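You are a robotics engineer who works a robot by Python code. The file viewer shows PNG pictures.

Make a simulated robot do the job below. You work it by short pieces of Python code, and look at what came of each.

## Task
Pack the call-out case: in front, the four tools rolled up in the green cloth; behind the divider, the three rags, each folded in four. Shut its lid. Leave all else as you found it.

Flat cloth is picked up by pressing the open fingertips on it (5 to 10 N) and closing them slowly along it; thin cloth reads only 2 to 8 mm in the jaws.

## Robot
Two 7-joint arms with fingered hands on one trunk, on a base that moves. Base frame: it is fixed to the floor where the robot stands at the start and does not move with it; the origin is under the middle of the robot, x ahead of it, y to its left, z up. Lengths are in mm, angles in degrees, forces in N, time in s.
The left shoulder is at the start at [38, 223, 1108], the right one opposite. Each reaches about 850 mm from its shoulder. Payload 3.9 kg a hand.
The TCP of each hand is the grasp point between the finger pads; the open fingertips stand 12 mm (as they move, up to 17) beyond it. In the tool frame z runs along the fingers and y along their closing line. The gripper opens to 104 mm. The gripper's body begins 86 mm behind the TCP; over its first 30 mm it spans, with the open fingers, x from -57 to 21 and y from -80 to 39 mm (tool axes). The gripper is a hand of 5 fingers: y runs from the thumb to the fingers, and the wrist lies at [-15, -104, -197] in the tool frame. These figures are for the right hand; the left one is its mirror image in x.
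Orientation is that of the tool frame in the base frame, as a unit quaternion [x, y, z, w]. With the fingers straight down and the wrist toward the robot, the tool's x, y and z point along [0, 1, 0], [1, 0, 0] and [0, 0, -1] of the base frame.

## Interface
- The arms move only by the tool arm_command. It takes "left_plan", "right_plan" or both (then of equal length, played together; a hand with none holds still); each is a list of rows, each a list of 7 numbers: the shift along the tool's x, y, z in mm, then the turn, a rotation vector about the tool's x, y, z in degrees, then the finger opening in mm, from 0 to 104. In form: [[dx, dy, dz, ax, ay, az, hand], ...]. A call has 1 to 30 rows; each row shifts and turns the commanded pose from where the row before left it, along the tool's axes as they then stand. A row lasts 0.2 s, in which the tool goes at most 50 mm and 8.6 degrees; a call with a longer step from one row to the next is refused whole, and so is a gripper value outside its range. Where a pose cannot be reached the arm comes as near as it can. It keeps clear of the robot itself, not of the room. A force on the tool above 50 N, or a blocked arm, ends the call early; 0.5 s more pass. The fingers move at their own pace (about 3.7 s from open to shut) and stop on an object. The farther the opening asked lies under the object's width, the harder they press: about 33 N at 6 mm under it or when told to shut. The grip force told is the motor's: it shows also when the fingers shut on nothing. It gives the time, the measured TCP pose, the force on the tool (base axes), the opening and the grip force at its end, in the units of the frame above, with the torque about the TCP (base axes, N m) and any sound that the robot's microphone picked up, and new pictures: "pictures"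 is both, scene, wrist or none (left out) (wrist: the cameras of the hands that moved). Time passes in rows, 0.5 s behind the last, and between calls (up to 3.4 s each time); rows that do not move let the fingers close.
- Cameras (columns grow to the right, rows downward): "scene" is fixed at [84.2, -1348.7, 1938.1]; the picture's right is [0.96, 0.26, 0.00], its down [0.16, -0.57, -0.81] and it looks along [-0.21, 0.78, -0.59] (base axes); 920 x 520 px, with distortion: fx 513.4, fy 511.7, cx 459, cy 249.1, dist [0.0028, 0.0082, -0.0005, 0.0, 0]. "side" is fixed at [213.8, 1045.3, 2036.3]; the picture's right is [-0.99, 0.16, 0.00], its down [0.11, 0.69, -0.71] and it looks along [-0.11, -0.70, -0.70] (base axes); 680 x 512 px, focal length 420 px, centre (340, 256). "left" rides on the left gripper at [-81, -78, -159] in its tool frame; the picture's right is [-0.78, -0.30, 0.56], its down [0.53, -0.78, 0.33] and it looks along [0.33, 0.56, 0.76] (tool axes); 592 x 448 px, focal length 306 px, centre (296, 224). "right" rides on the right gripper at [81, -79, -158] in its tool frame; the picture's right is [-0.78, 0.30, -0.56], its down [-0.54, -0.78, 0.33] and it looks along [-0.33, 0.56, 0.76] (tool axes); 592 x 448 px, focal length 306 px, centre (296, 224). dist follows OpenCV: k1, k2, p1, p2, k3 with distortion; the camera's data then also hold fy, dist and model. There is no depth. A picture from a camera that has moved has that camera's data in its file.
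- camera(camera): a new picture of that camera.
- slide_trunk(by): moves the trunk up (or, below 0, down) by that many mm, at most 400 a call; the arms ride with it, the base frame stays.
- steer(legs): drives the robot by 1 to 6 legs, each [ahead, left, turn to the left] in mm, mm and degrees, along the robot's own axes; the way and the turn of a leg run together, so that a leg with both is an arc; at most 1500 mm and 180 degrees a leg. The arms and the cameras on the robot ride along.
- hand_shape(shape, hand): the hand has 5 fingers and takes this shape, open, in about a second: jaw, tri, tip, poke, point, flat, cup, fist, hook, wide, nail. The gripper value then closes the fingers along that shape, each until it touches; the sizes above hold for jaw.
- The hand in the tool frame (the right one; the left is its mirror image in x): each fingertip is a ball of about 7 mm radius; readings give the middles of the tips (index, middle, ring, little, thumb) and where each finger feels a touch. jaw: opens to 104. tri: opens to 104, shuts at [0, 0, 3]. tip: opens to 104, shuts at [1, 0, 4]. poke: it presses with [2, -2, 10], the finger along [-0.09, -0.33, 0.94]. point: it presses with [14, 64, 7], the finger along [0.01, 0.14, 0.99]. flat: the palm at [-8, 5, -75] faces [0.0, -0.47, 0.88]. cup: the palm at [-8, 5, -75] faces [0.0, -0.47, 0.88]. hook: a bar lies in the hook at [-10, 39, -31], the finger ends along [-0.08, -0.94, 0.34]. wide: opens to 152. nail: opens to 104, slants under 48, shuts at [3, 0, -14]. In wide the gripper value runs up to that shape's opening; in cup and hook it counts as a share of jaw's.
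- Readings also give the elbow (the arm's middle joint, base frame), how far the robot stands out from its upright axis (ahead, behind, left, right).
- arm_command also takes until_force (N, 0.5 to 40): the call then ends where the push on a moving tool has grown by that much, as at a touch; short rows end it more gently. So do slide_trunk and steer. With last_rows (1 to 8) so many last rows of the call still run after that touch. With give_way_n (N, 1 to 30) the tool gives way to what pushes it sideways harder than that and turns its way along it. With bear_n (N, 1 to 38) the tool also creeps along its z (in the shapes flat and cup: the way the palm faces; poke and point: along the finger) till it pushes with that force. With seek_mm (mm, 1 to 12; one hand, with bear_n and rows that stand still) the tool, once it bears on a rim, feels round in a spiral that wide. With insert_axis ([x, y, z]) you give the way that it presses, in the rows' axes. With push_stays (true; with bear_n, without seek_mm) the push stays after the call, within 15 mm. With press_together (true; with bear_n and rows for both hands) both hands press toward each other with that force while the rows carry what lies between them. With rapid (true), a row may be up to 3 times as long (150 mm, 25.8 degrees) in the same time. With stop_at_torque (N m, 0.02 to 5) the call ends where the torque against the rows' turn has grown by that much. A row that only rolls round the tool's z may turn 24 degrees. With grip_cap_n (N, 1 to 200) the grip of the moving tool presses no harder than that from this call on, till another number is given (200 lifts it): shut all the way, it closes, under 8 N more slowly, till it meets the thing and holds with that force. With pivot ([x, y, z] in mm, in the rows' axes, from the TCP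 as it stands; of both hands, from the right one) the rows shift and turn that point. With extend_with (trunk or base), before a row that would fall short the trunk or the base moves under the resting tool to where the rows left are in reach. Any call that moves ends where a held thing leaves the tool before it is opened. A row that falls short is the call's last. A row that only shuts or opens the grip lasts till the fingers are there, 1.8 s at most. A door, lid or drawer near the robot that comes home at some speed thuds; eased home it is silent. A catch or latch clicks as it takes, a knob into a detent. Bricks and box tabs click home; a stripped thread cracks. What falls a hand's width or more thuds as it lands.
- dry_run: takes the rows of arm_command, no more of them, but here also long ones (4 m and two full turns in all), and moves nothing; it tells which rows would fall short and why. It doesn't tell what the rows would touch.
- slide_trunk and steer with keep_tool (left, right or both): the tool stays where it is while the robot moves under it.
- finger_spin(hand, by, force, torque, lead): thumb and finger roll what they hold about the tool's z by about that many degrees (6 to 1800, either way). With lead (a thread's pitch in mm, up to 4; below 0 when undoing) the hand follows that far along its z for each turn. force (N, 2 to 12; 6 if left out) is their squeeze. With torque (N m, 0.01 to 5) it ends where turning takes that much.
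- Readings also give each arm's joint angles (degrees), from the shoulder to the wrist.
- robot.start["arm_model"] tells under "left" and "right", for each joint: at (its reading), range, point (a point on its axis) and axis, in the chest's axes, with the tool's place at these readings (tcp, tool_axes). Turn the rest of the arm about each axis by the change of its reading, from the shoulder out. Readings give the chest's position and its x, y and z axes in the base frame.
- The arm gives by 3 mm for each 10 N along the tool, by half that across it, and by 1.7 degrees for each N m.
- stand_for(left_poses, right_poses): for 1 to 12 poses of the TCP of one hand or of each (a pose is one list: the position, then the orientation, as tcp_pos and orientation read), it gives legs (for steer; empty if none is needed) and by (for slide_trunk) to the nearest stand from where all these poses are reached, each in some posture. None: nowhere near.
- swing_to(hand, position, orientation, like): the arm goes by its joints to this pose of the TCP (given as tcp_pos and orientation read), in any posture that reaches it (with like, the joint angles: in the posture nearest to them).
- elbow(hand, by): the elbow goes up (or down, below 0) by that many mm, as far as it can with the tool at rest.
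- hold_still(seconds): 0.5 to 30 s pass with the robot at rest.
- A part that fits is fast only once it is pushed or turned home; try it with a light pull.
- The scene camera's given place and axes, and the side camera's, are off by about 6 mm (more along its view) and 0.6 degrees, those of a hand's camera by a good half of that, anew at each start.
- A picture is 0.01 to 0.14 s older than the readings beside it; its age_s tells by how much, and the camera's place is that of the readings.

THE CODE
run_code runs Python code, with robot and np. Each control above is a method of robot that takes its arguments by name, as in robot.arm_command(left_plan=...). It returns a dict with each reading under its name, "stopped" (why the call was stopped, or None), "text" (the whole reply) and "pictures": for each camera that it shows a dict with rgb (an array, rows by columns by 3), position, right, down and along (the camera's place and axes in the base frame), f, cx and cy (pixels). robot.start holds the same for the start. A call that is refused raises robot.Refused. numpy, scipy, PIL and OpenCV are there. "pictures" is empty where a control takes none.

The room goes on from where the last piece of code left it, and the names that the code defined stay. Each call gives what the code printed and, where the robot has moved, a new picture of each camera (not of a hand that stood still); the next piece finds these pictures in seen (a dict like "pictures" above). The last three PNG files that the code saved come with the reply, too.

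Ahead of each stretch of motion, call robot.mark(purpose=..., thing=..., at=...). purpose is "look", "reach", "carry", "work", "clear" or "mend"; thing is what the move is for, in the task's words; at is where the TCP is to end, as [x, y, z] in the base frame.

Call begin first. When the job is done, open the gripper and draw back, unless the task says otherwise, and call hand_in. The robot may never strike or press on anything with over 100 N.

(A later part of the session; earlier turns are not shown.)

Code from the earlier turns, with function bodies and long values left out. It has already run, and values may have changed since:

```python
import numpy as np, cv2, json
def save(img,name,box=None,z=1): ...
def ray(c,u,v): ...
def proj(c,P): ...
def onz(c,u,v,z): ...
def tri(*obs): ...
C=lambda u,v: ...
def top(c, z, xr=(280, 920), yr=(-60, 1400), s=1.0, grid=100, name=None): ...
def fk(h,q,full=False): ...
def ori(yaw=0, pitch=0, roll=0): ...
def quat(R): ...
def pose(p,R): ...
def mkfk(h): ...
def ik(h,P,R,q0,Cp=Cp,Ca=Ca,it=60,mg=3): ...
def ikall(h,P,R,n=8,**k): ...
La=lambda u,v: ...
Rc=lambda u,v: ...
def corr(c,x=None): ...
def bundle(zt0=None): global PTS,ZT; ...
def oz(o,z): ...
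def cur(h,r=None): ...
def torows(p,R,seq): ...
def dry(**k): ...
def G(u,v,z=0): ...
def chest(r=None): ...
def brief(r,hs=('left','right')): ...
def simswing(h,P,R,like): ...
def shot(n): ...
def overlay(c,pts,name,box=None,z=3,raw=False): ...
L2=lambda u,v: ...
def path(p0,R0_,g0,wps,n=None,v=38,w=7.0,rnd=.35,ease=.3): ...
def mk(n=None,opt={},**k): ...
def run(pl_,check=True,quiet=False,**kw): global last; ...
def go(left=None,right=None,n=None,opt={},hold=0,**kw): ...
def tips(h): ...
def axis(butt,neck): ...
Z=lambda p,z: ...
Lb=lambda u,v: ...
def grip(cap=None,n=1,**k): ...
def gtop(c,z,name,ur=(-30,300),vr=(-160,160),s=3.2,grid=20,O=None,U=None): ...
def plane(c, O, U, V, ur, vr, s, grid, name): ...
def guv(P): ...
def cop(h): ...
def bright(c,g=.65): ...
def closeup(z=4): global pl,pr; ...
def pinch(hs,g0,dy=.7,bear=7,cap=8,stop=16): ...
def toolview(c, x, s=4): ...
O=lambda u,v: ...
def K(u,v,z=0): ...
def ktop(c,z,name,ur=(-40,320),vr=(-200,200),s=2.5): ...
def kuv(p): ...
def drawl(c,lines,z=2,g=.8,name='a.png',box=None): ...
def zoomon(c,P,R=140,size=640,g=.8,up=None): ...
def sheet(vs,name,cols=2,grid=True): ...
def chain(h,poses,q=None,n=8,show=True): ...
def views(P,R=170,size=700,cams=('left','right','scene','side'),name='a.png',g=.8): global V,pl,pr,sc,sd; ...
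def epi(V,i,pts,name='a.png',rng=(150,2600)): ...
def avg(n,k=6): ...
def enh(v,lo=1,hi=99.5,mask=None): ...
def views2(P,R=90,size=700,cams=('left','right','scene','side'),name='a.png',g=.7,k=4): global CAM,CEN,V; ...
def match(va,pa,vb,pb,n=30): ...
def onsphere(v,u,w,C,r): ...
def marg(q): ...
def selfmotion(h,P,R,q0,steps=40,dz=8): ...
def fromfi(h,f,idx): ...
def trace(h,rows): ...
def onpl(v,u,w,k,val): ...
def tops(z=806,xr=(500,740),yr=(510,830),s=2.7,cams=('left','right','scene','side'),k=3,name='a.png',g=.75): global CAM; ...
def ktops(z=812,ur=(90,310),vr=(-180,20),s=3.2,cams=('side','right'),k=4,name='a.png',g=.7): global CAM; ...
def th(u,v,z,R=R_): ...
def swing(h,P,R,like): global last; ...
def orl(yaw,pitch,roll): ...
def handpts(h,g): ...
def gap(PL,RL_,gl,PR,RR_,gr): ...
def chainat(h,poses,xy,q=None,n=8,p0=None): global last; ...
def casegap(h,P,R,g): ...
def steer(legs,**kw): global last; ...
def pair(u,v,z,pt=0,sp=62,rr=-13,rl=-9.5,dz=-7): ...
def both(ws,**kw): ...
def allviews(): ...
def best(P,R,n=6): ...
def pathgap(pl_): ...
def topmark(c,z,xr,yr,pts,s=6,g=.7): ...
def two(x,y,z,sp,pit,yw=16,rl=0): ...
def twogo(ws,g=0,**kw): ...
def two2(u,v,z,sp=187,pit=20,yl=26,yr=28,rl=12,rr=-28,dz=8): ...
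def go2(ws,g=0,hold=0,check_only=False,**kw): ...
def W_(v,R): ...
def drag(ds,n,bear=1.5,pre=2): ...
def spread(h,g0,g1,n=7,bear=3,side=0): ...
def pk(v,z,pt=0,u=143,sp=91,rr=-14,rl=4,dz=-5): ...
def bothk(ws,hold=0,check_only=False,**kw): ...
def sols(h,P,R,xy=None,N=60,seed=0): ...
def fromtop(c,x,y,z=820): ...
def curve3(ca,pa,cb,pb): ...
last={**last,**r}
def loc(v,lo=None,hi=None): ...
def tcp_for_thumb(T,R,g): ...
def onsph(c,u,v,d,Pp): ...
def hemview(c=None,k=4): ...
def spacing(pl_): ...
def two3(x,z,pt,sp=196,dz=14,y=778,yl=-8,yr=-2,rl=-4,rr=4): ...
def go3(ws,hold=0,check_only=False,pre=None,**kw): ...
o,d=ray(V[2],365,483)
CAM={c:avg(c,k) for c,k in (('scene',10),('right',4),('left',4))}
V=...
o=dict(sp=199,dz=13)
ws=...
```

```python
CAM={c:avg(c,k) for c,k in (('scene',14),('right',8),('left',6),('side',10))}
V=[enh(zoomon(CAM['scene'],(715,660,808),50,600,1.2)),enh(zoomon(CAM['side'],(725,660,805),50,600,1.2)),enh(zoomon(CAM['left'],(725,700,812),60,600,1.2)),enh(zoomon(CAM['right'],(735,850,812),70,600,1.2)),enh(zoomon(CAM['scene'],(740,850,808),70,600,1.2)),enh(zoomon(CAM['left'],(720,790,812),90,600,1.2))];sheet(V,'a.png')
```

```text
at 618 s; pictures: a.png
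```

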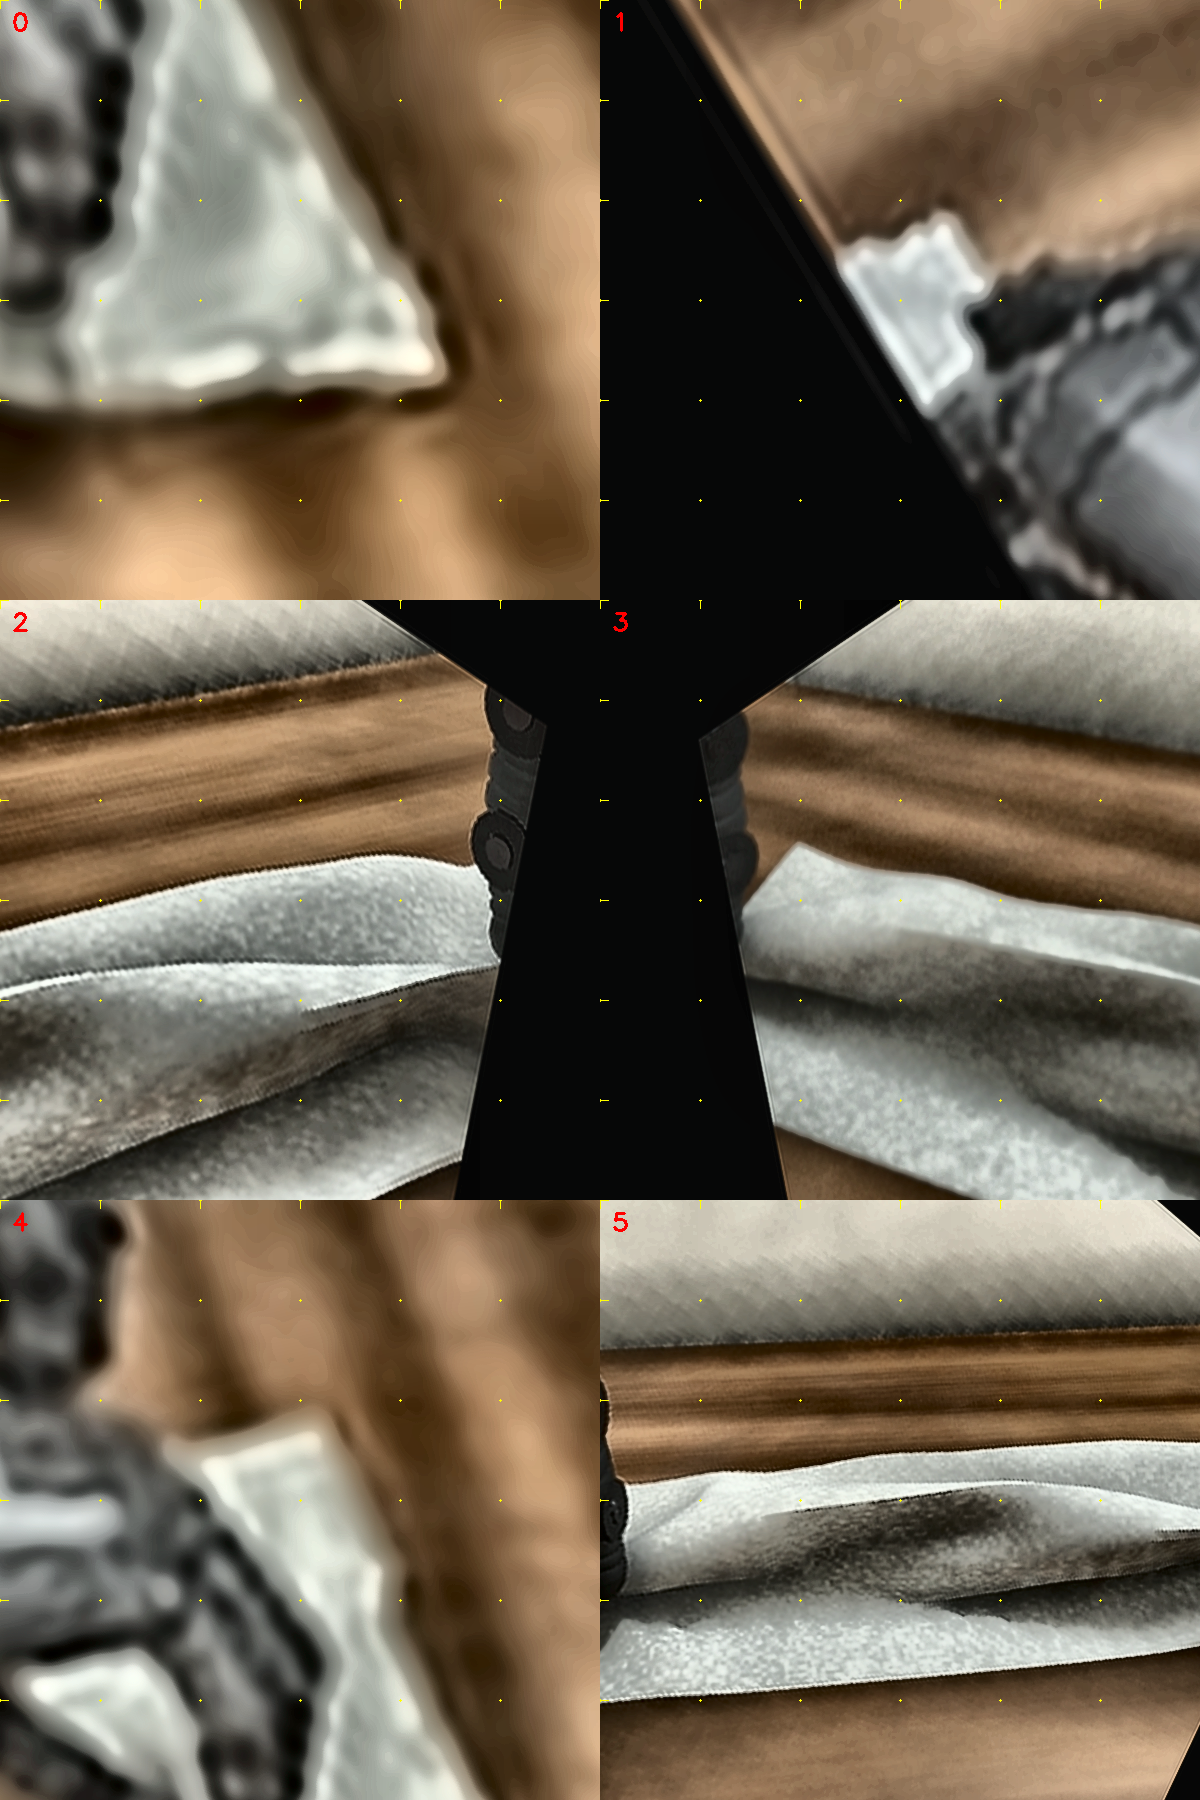

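```python
go3([(650,826,26,2,dict(sp=200,dz=1)),(634,824,26,2,dict(sp=200,dz=0))],hold=2)
print(last['right_elbow'],last['left_elbow'])
tops(z=805,xr=(560,800),yr=(620,930),s=2.4,cams=('left','right','scene','side'),name='a.png',g=1.1)
sheet([enh(zoomon(avg('scene',10),(680,680,815),90,700,1.1)),enh(zoomon(CAM['left'],(690,770,812),110,700,1.1))],'b.png')
```

```text
gap (0, 5, (np.float64(31.1), [-81.0, -79.0, -158.0], [81.0, -79.0, -158.0])) [199, 200, 200, 200, 200]
t 619.0 stopped None
left [641.5 879.6 824.4] z [0.43, -0.13, -0.89] y [0.89, -0.13, 0.44] F [-0.5, -0.6, -0.3] w 3.6 gf 9.8 q [-2.0, 40.0, -42.0, 119.0, -29.0, -47.0, 70.0]
right [626.3 680.8 824. ] z [0.44, 0.06, -0.89] y [0.9, -0.03, 0.44] F [0.1, 0.3, -0.2] w 6.4 gf 10.0 q [23.0, 30.0, -76.0, 113.0, -33.0, -72.0, 86.0]
   right joints allow a turn about the tool's z of [90.0, -120.0]
   left_mean force [-0.63, -0.57, -0.26]
   right_mean force [-0.21, 0.39, -0.18]
   left joints allow a turn about the tool's z of [100.0, -80.0]
[340.0, 374.0, 975.0] [281.0, 1170.0, 983.0]
at 619 s; pictures: scene, right, left, side, a.png, b.png
```

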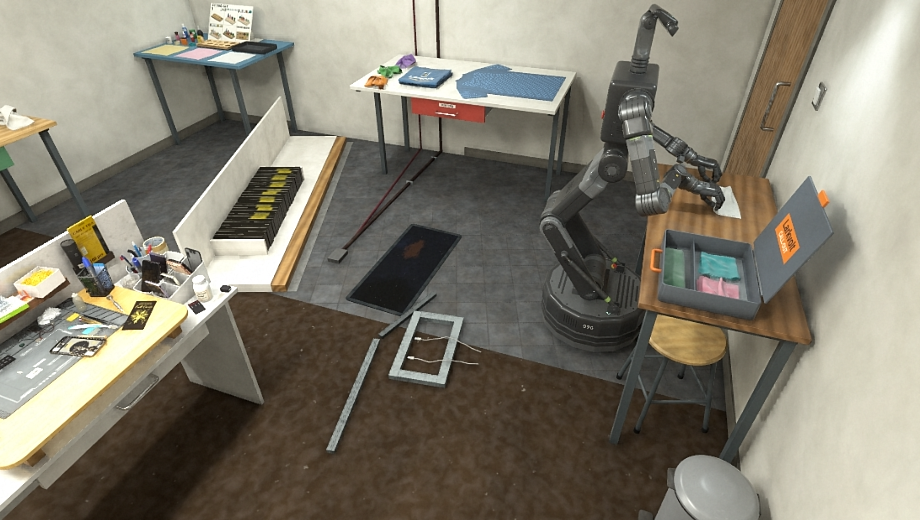

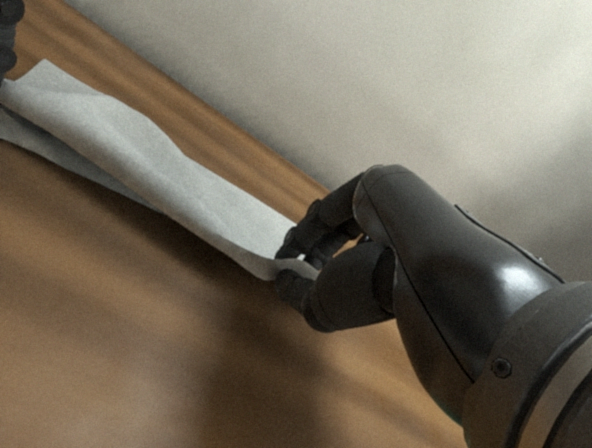

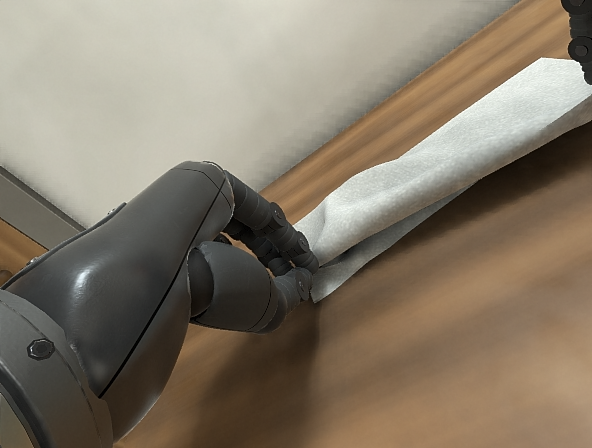

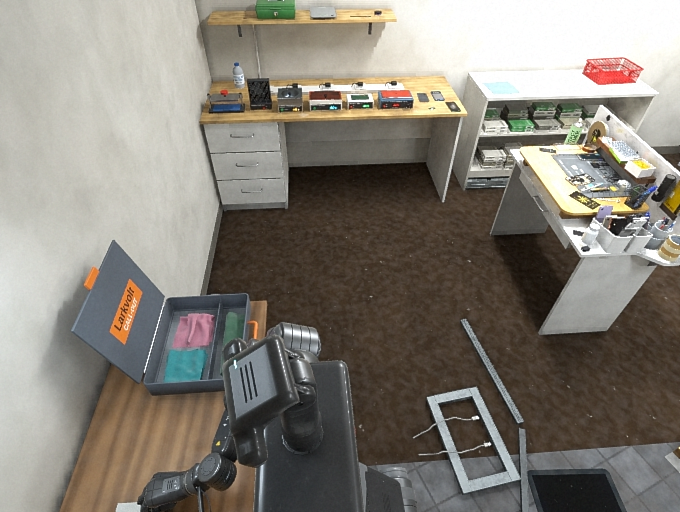

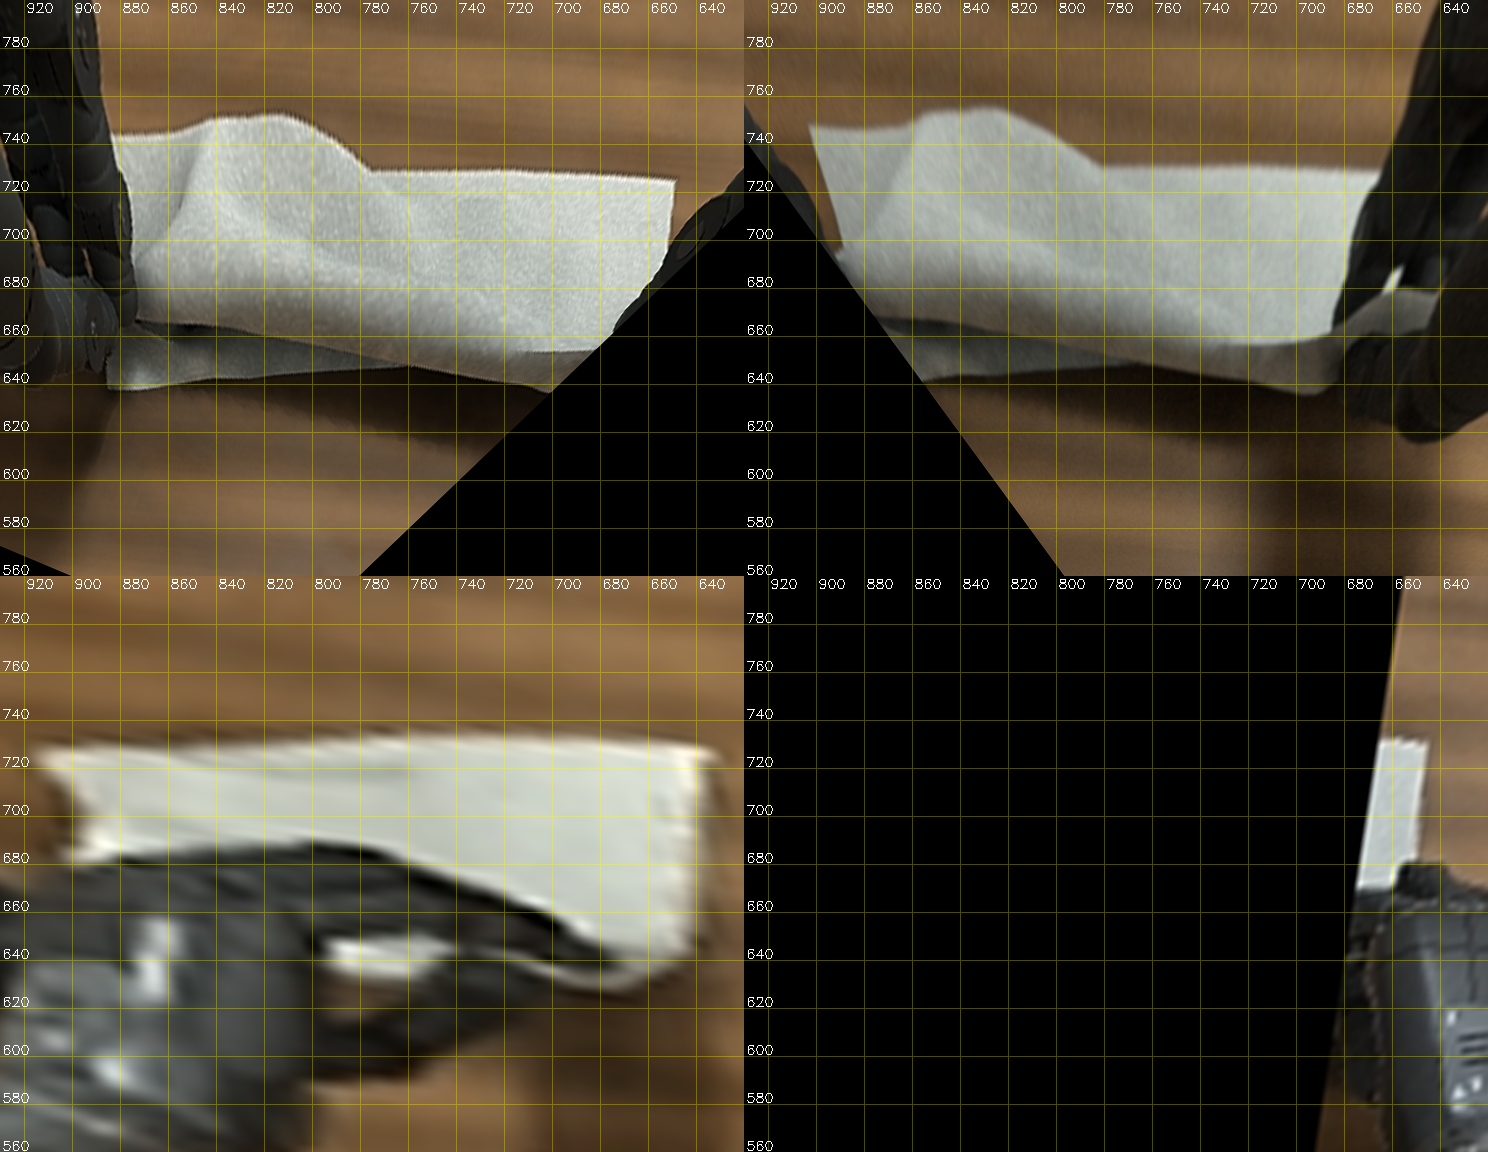

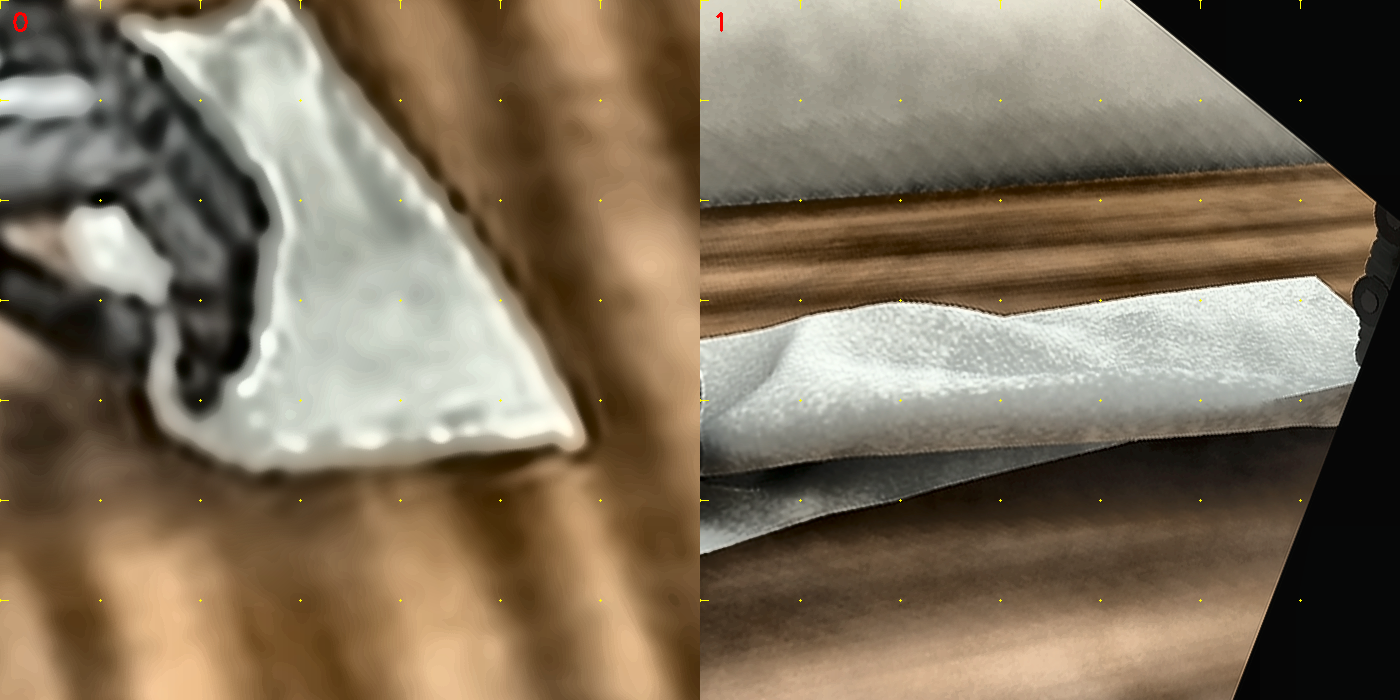

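```python
robot.mark(purpose="clear",thing="white rag",at=[600,690,870])
pl,Rl=cur('left');pr,Rr=cur('right')
run({'left':[[0,0,0,0,0,0,20]]*3,'right':[[0,0,0,0,0,0,20]]*3},check=False,quiet=True)
wl=[(pl-Rl[:,2]*30+[-8,0,0],Rl,22,2),((660,900,905),ori(-35,14,-3),34,5),((745,870,915),ori(-92,2,-2),46,9)]
wr=[(pr-Rr[:,2]*34+[-10,0,0],Rr,22,2),((605,690,900),ori(26,14,0),34,5),((622,755,890),ori(85,1.5,-2),40,9)]
pl_=mk(None,{},left=wl,right=wr);print(len(pl_['left']),pathgap(pl_))
chain('right',[w[:2] for w in wr]);chain('left',[w[:2] for w in wl])
robot.mark(purpose="reach",thing="white rag",at=[630,780,818])
run(pl_)
tops(z=806,xr=(570,790),yr=(630,930),s=2.6,cams=('left','right','scene','side'),name='a.png',g=1.1)
V=[enh(zoomon(CAM[c],(675,800,808),140,600,1.1)) for c in ('left','right','scene')];sheet(V,'b.png')
```

```text
18 (0, 18, (np.float64(33.2), [-81.0, -79.0, -158.0], [81.0, -79.0, -158.0]))
right [601. 679. 854.] q [22.0, 31.0, -76.0, 121.0, -33.0, -77.0, 82.0] err 0.0 elbow [333. 366. 977.] wrist [420. 656. 984.]
right [605. 690. 900.] q [41.0, 40.0, -76.0, 127.0, 8.0, -65.0, 58.0] err 0.0 elbow [ 393.  321. 1047.] wrist [ 478.  611. 1066.]
right [622. 755. 890.] q [73.0, 27.0, -97.0, 99.0, 83.0, -40.0, -21.0] err 0.1 elbow [ 506.  373. 1154.] wrist [ 620.  645. 1085.]
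left [621. 883. 851.] q [-4.0, 43.0, -42.0, 126.0, -27.0, -51.0, 69.0] err 0.0 elbow [ 271. 1184.  994.] wrist [446. 937. 980.]
left [660. 900. 905.] q [31.0, 63.0, -56.0, 122.0, 34.0, -38.0, 36.0] err 0.0 elbow [ 375. 1248. 1109.] wrist [ 553. 1006. 1070.]
left [745. 870. 915.] q [64.0, 39.0, -70.0, 74.0, 105.0, -68.0, -63.0] err 0.2 elbow [ 517. 1144. 1132.] wrist [ 771.  980. 1108.]
t 625.1 stopped None
left [745.8 870.4 913.6] z [-0.04, -0.04, -1.0] y [-0.03, -1.0, 0.04] F [-0.2, -0.8, 0.1] w 44.8 gf 0.0 q [63.0, 39.0, -69.0, 75.0, 104.0, -68.0, -62.0]
right [622.1 754.4 889.6] z [0.03, 0.02, -1.0] y [0.09, 1.0, 0.02] F [-0.3, 0.2, 0.0] w 39.2 gf 0.1 q [72.0, 28.0, -96.0, 100.0, 82.0, -42.0, -20.0]
   right joints allow a turn about the tool's z of [170.0, -160.0]
   left joints allow a turn about the tool's z of [110.0, -220.0]
at 625 s; pictures: scene, right, left, side, a.png, b.png
```

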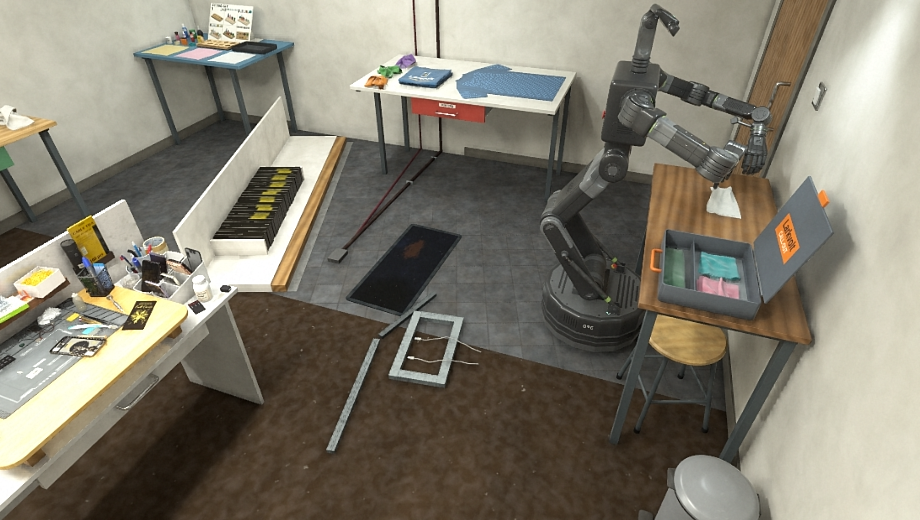

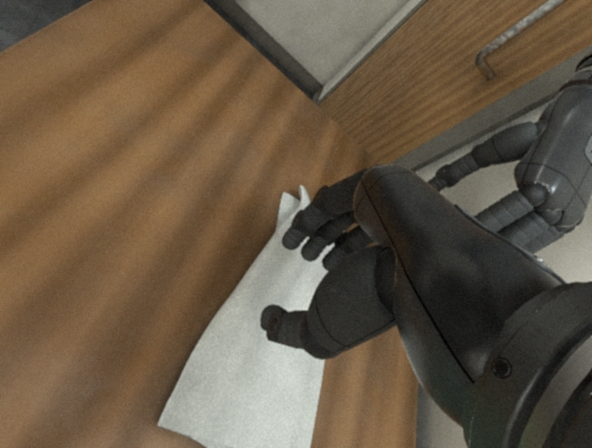

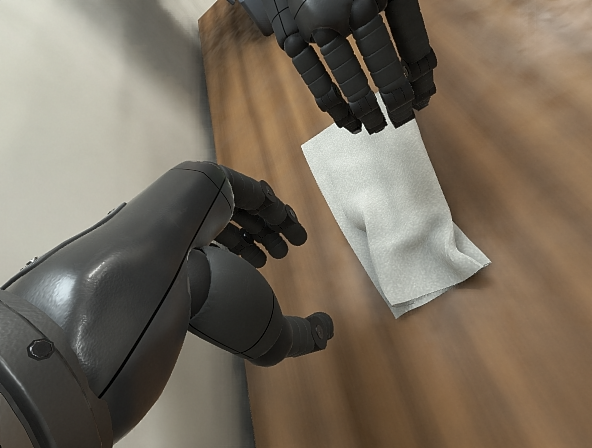

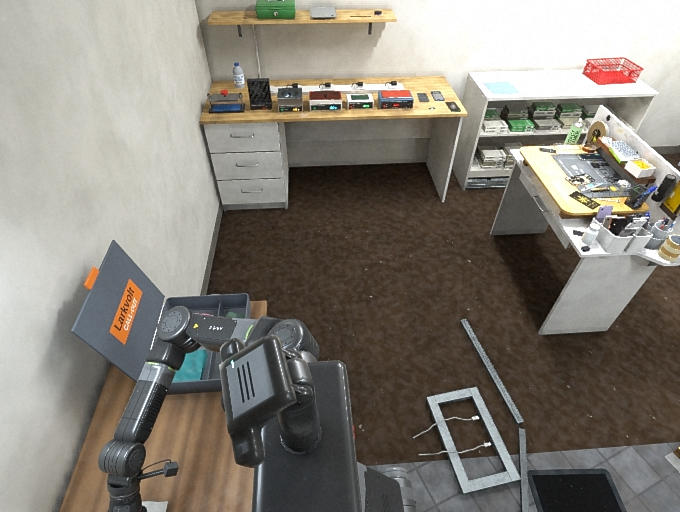

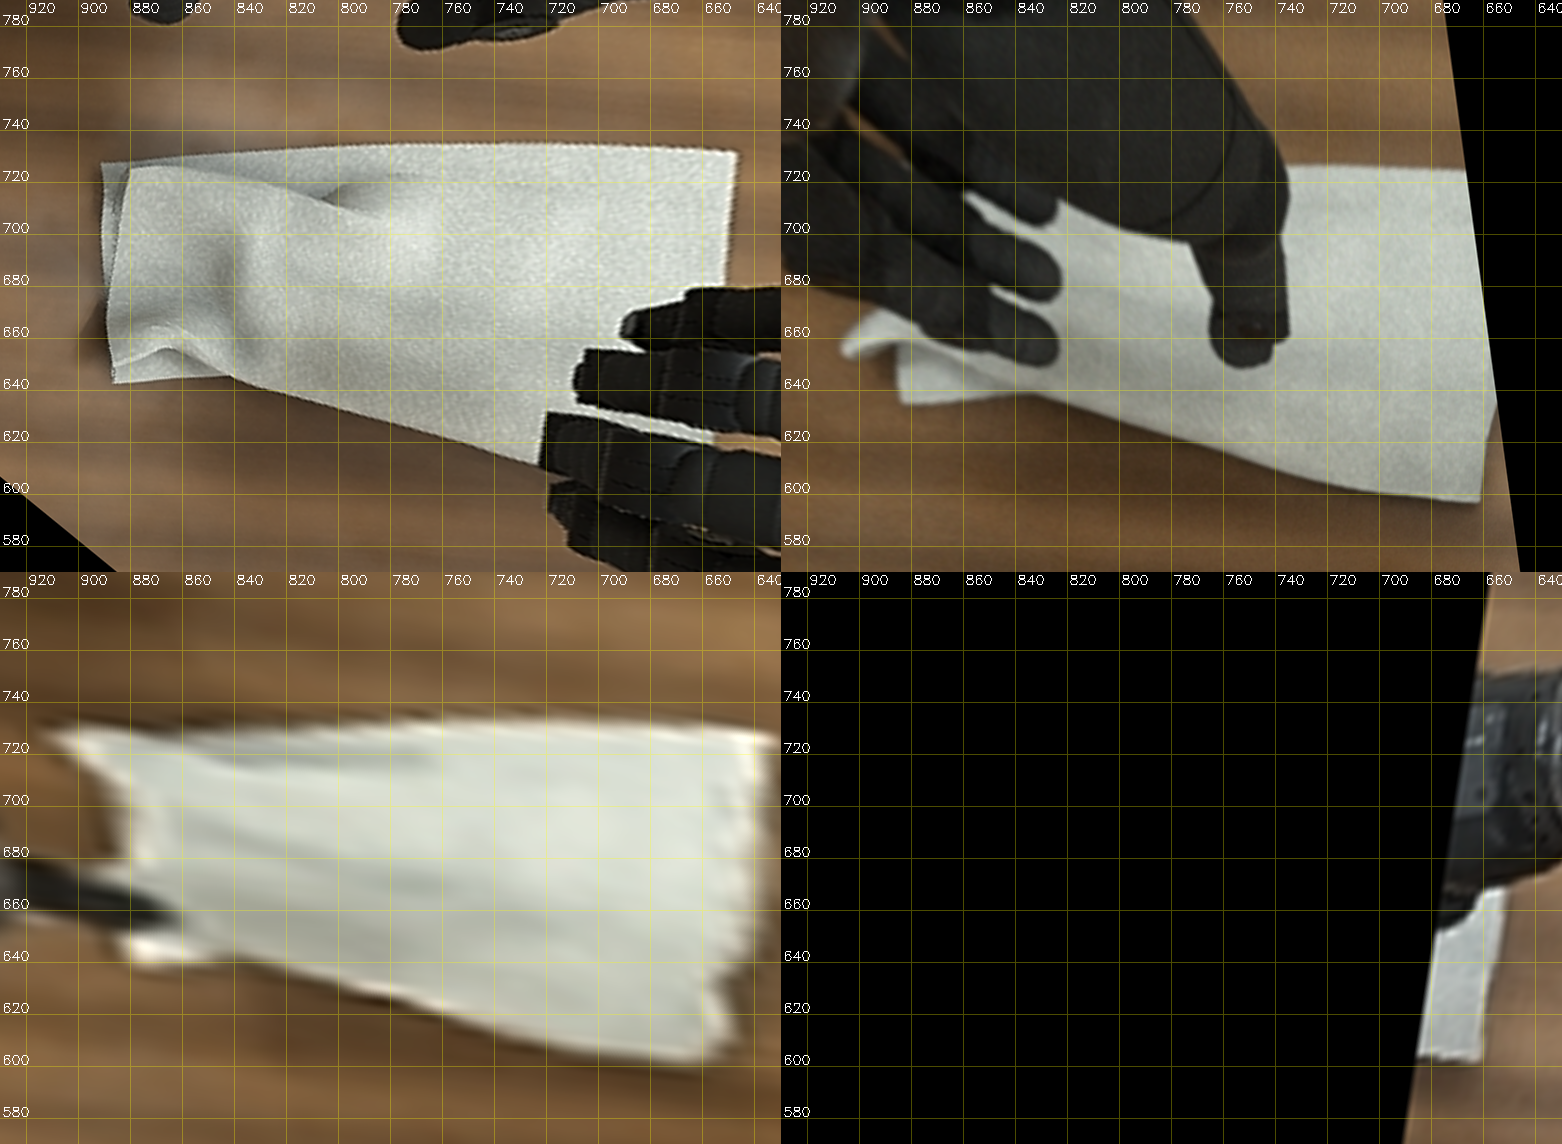

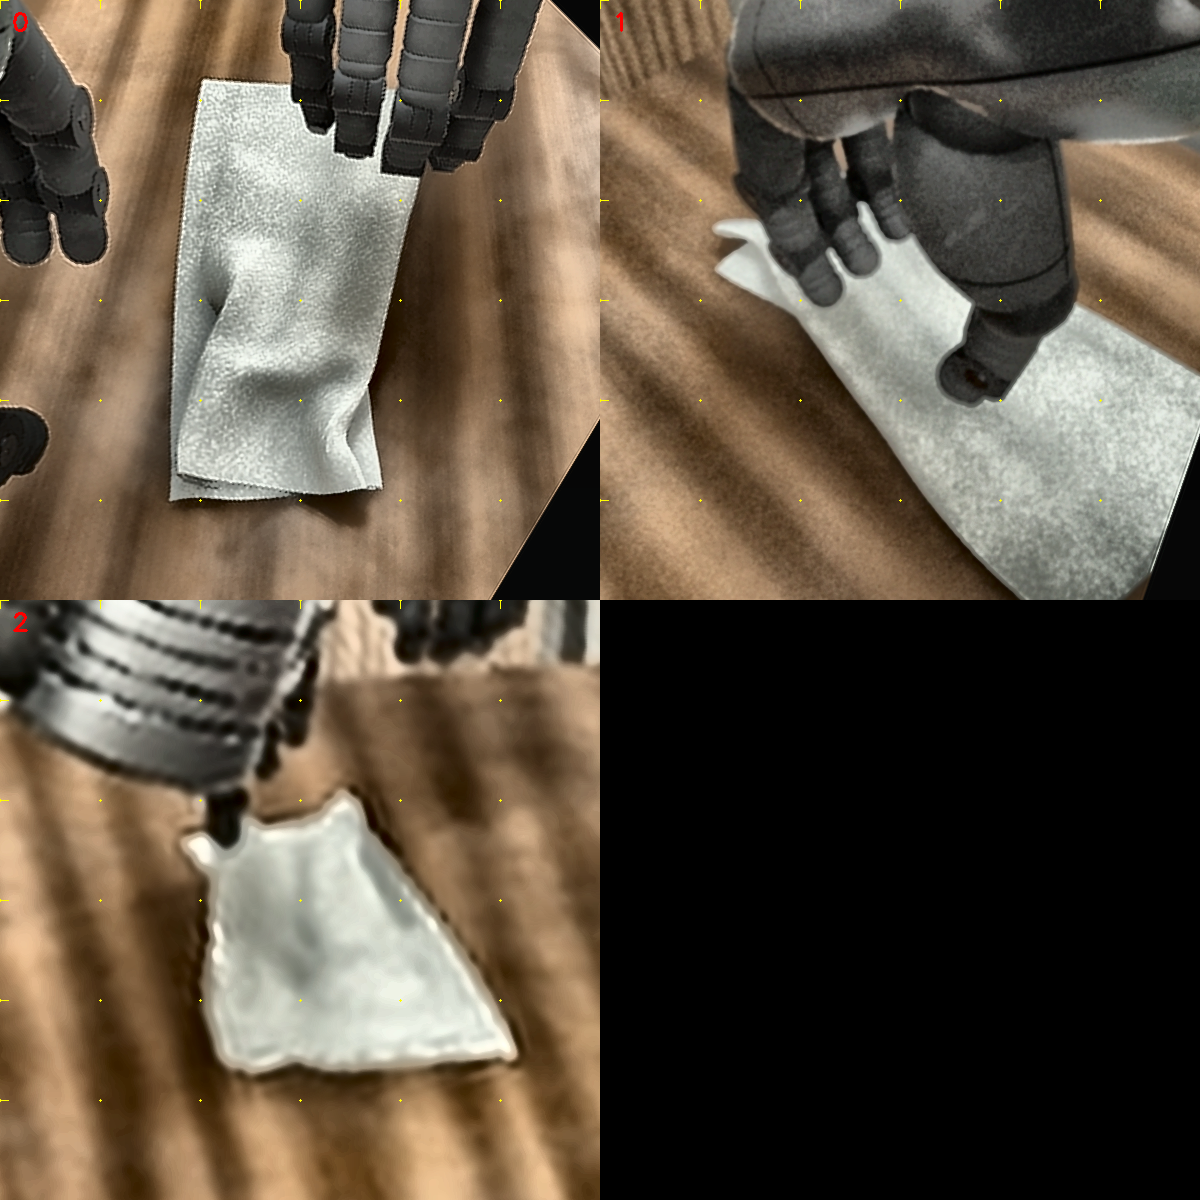

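```python
tops(z=808,xr=(580,780),yr=(630,930),s=2.6,name='a.png')
views2((680,780,810),R=170,size=800,name='b.png')
brief(last)
```

```text
t 625.1 stopped None
left [745.8 870.4 913.6] z [-0.04, -0.04, -1.0] y [-0.03, -1.0, 0.04] F [-0.2, -0.8, 0.1] w 44.8 gf 0.0 q [63.0, 39.0, -69.0, 75.0, 104.0, -68.0, -62.0]
right [622.1 754.4 889.6] z [0.03, 0.02, -1.0] y [0.09, 1.0, 0.02] F [-0.3, 0.2, 0.0] w 39.2 gf 0.1 q [72.0, 28.0, -96.0, 100.0, 82.0, -42.0, -20.0]
   right joints allow a turn about the tool's z of [170.0, -160.0]
   left joints allow a turn about the tool's z of [110.0, -220.0]
at 625 s; pictures: a.png, b.png
```

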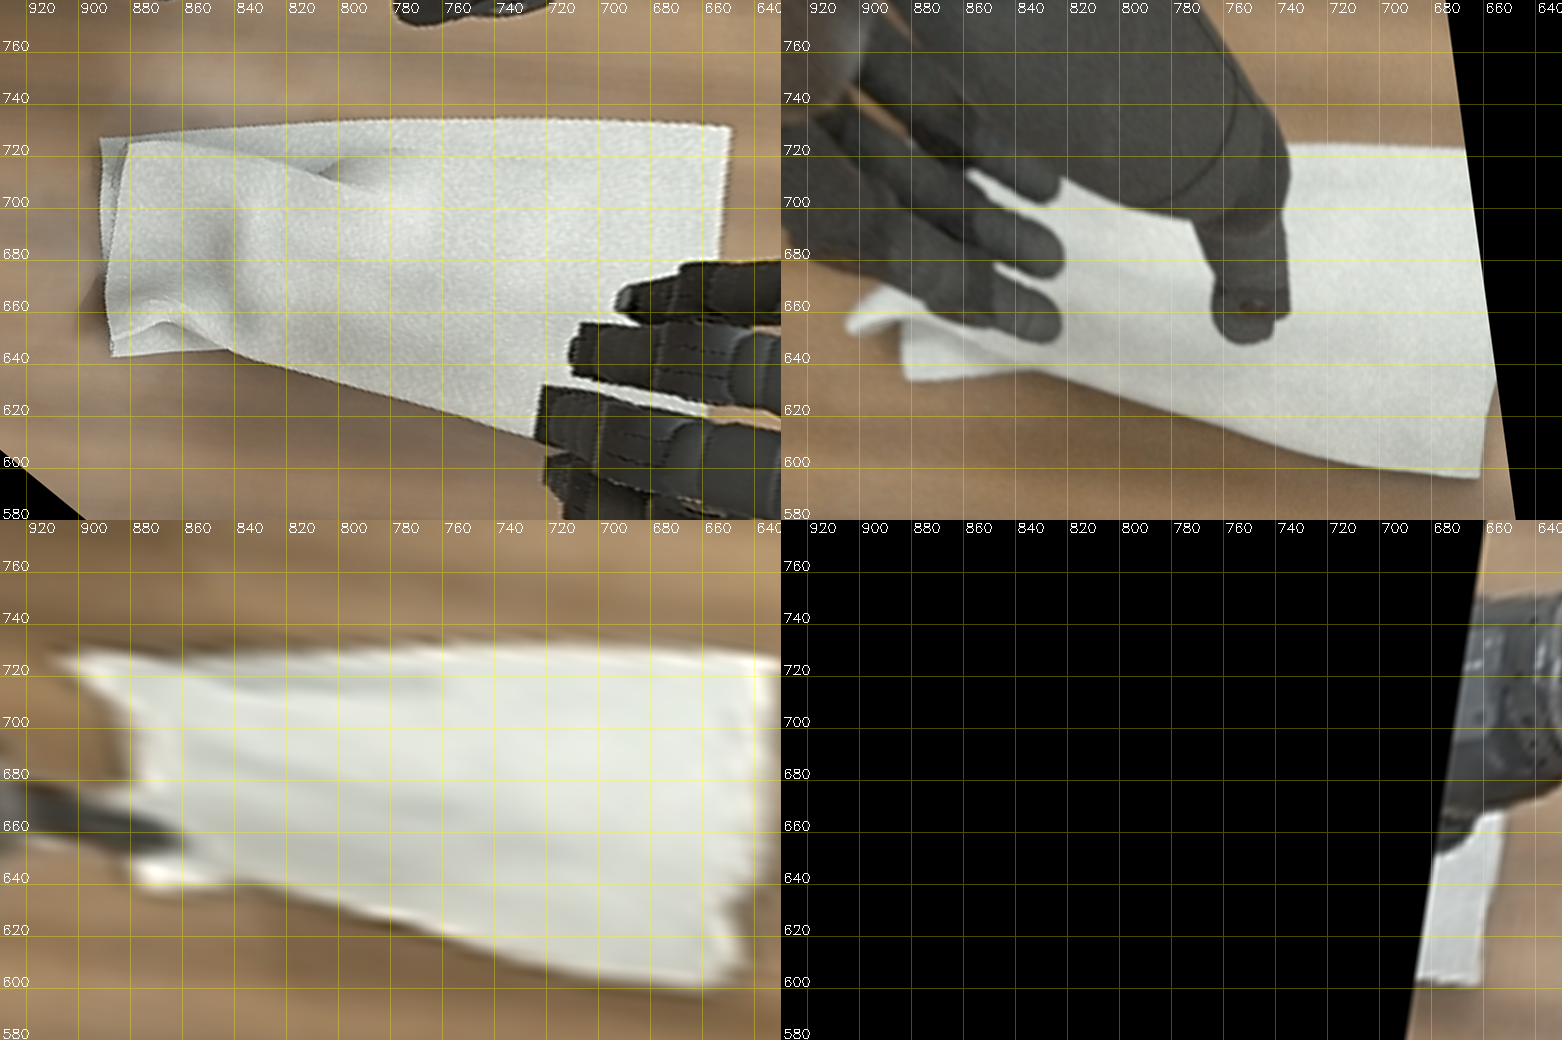

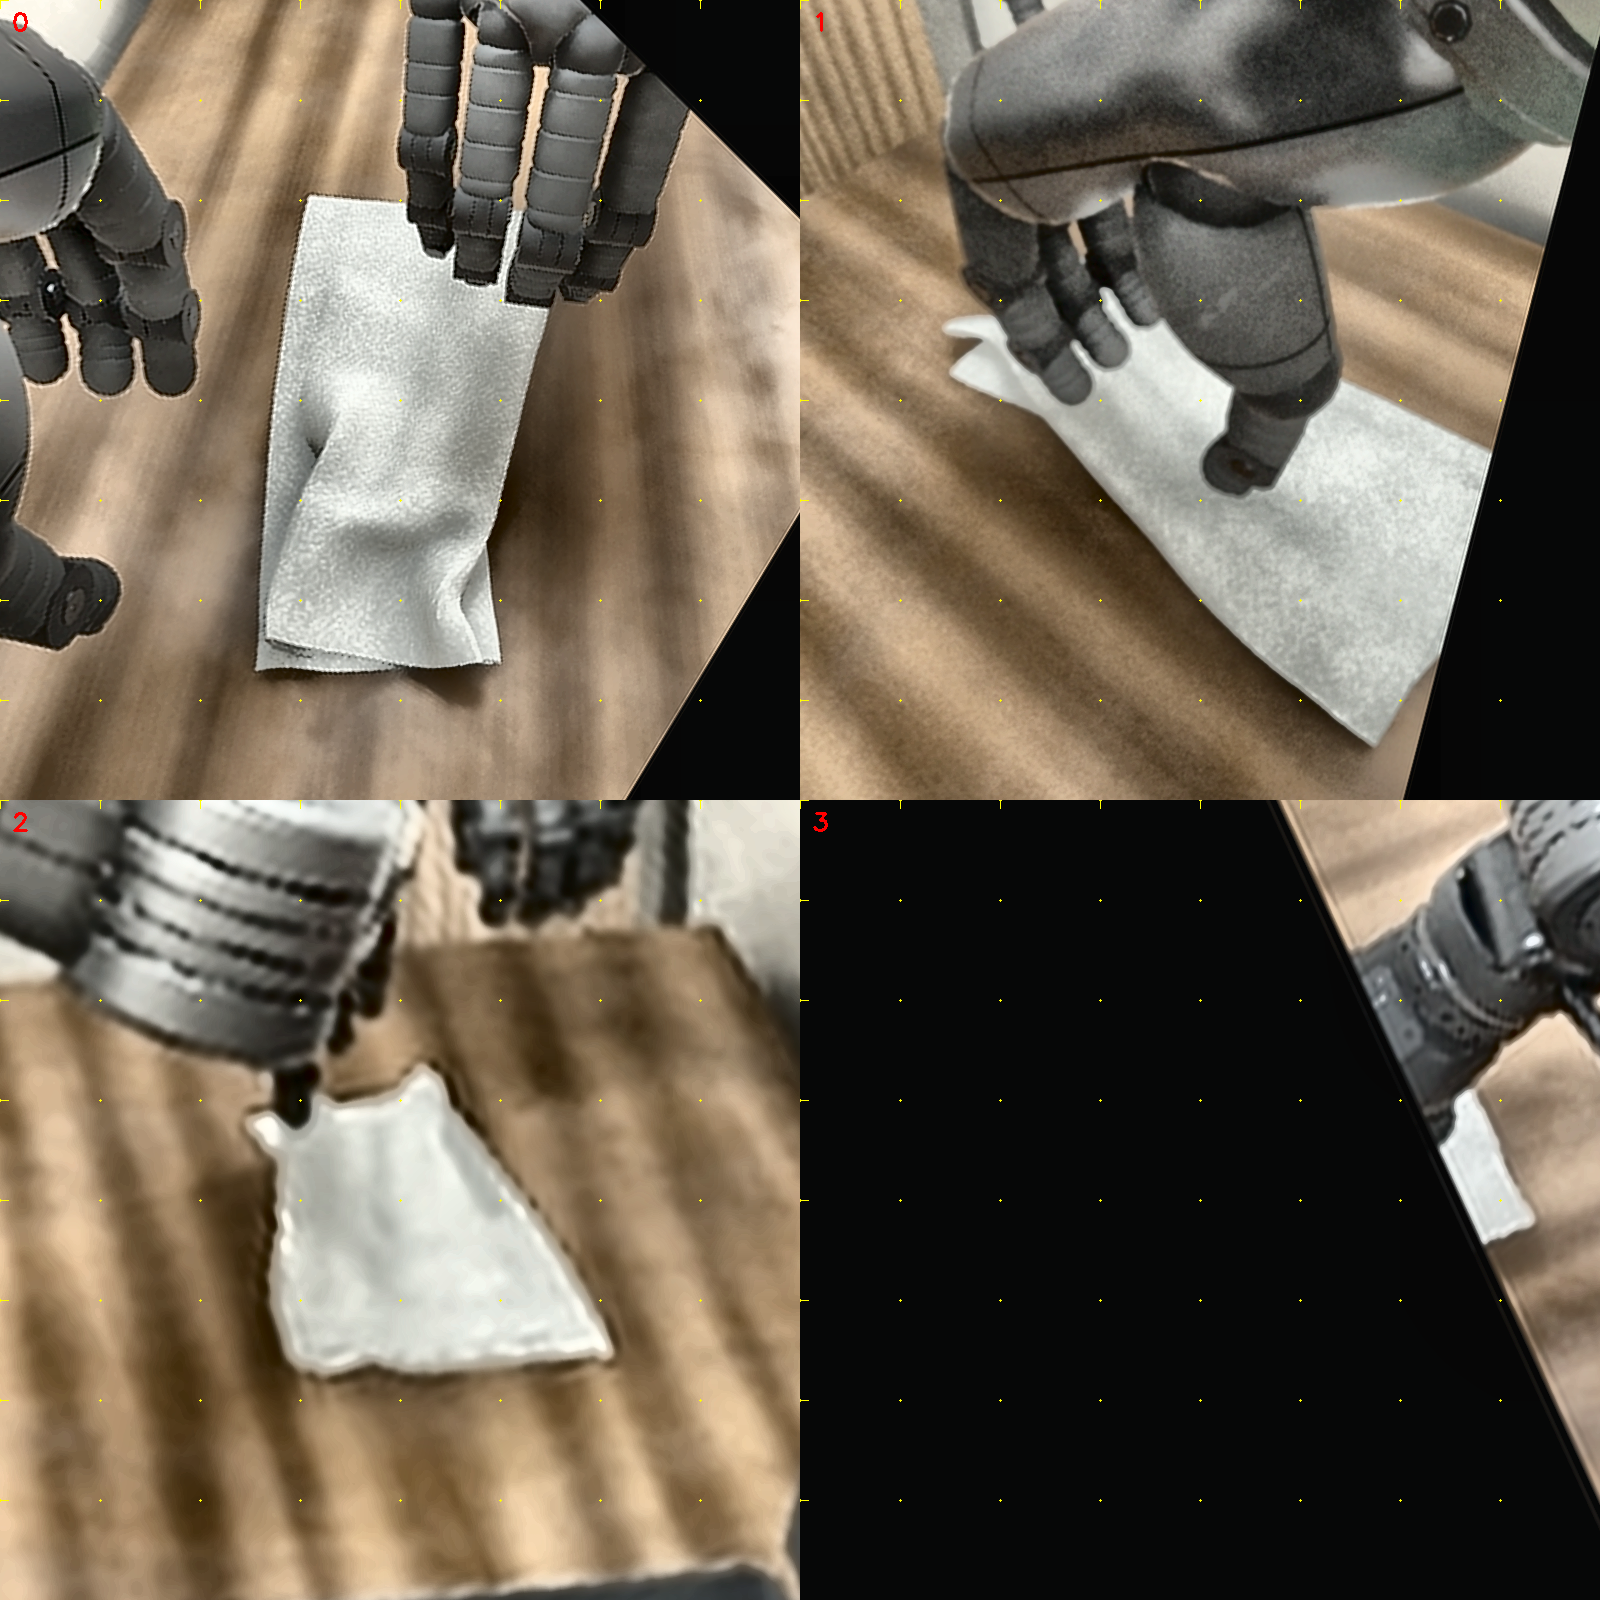

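```python
views2((675,865,812),R=75,size=800,cams=('left','right','scene'),name='a.png',k=6)
```

```text
at 625 s; pictures: a.png
```

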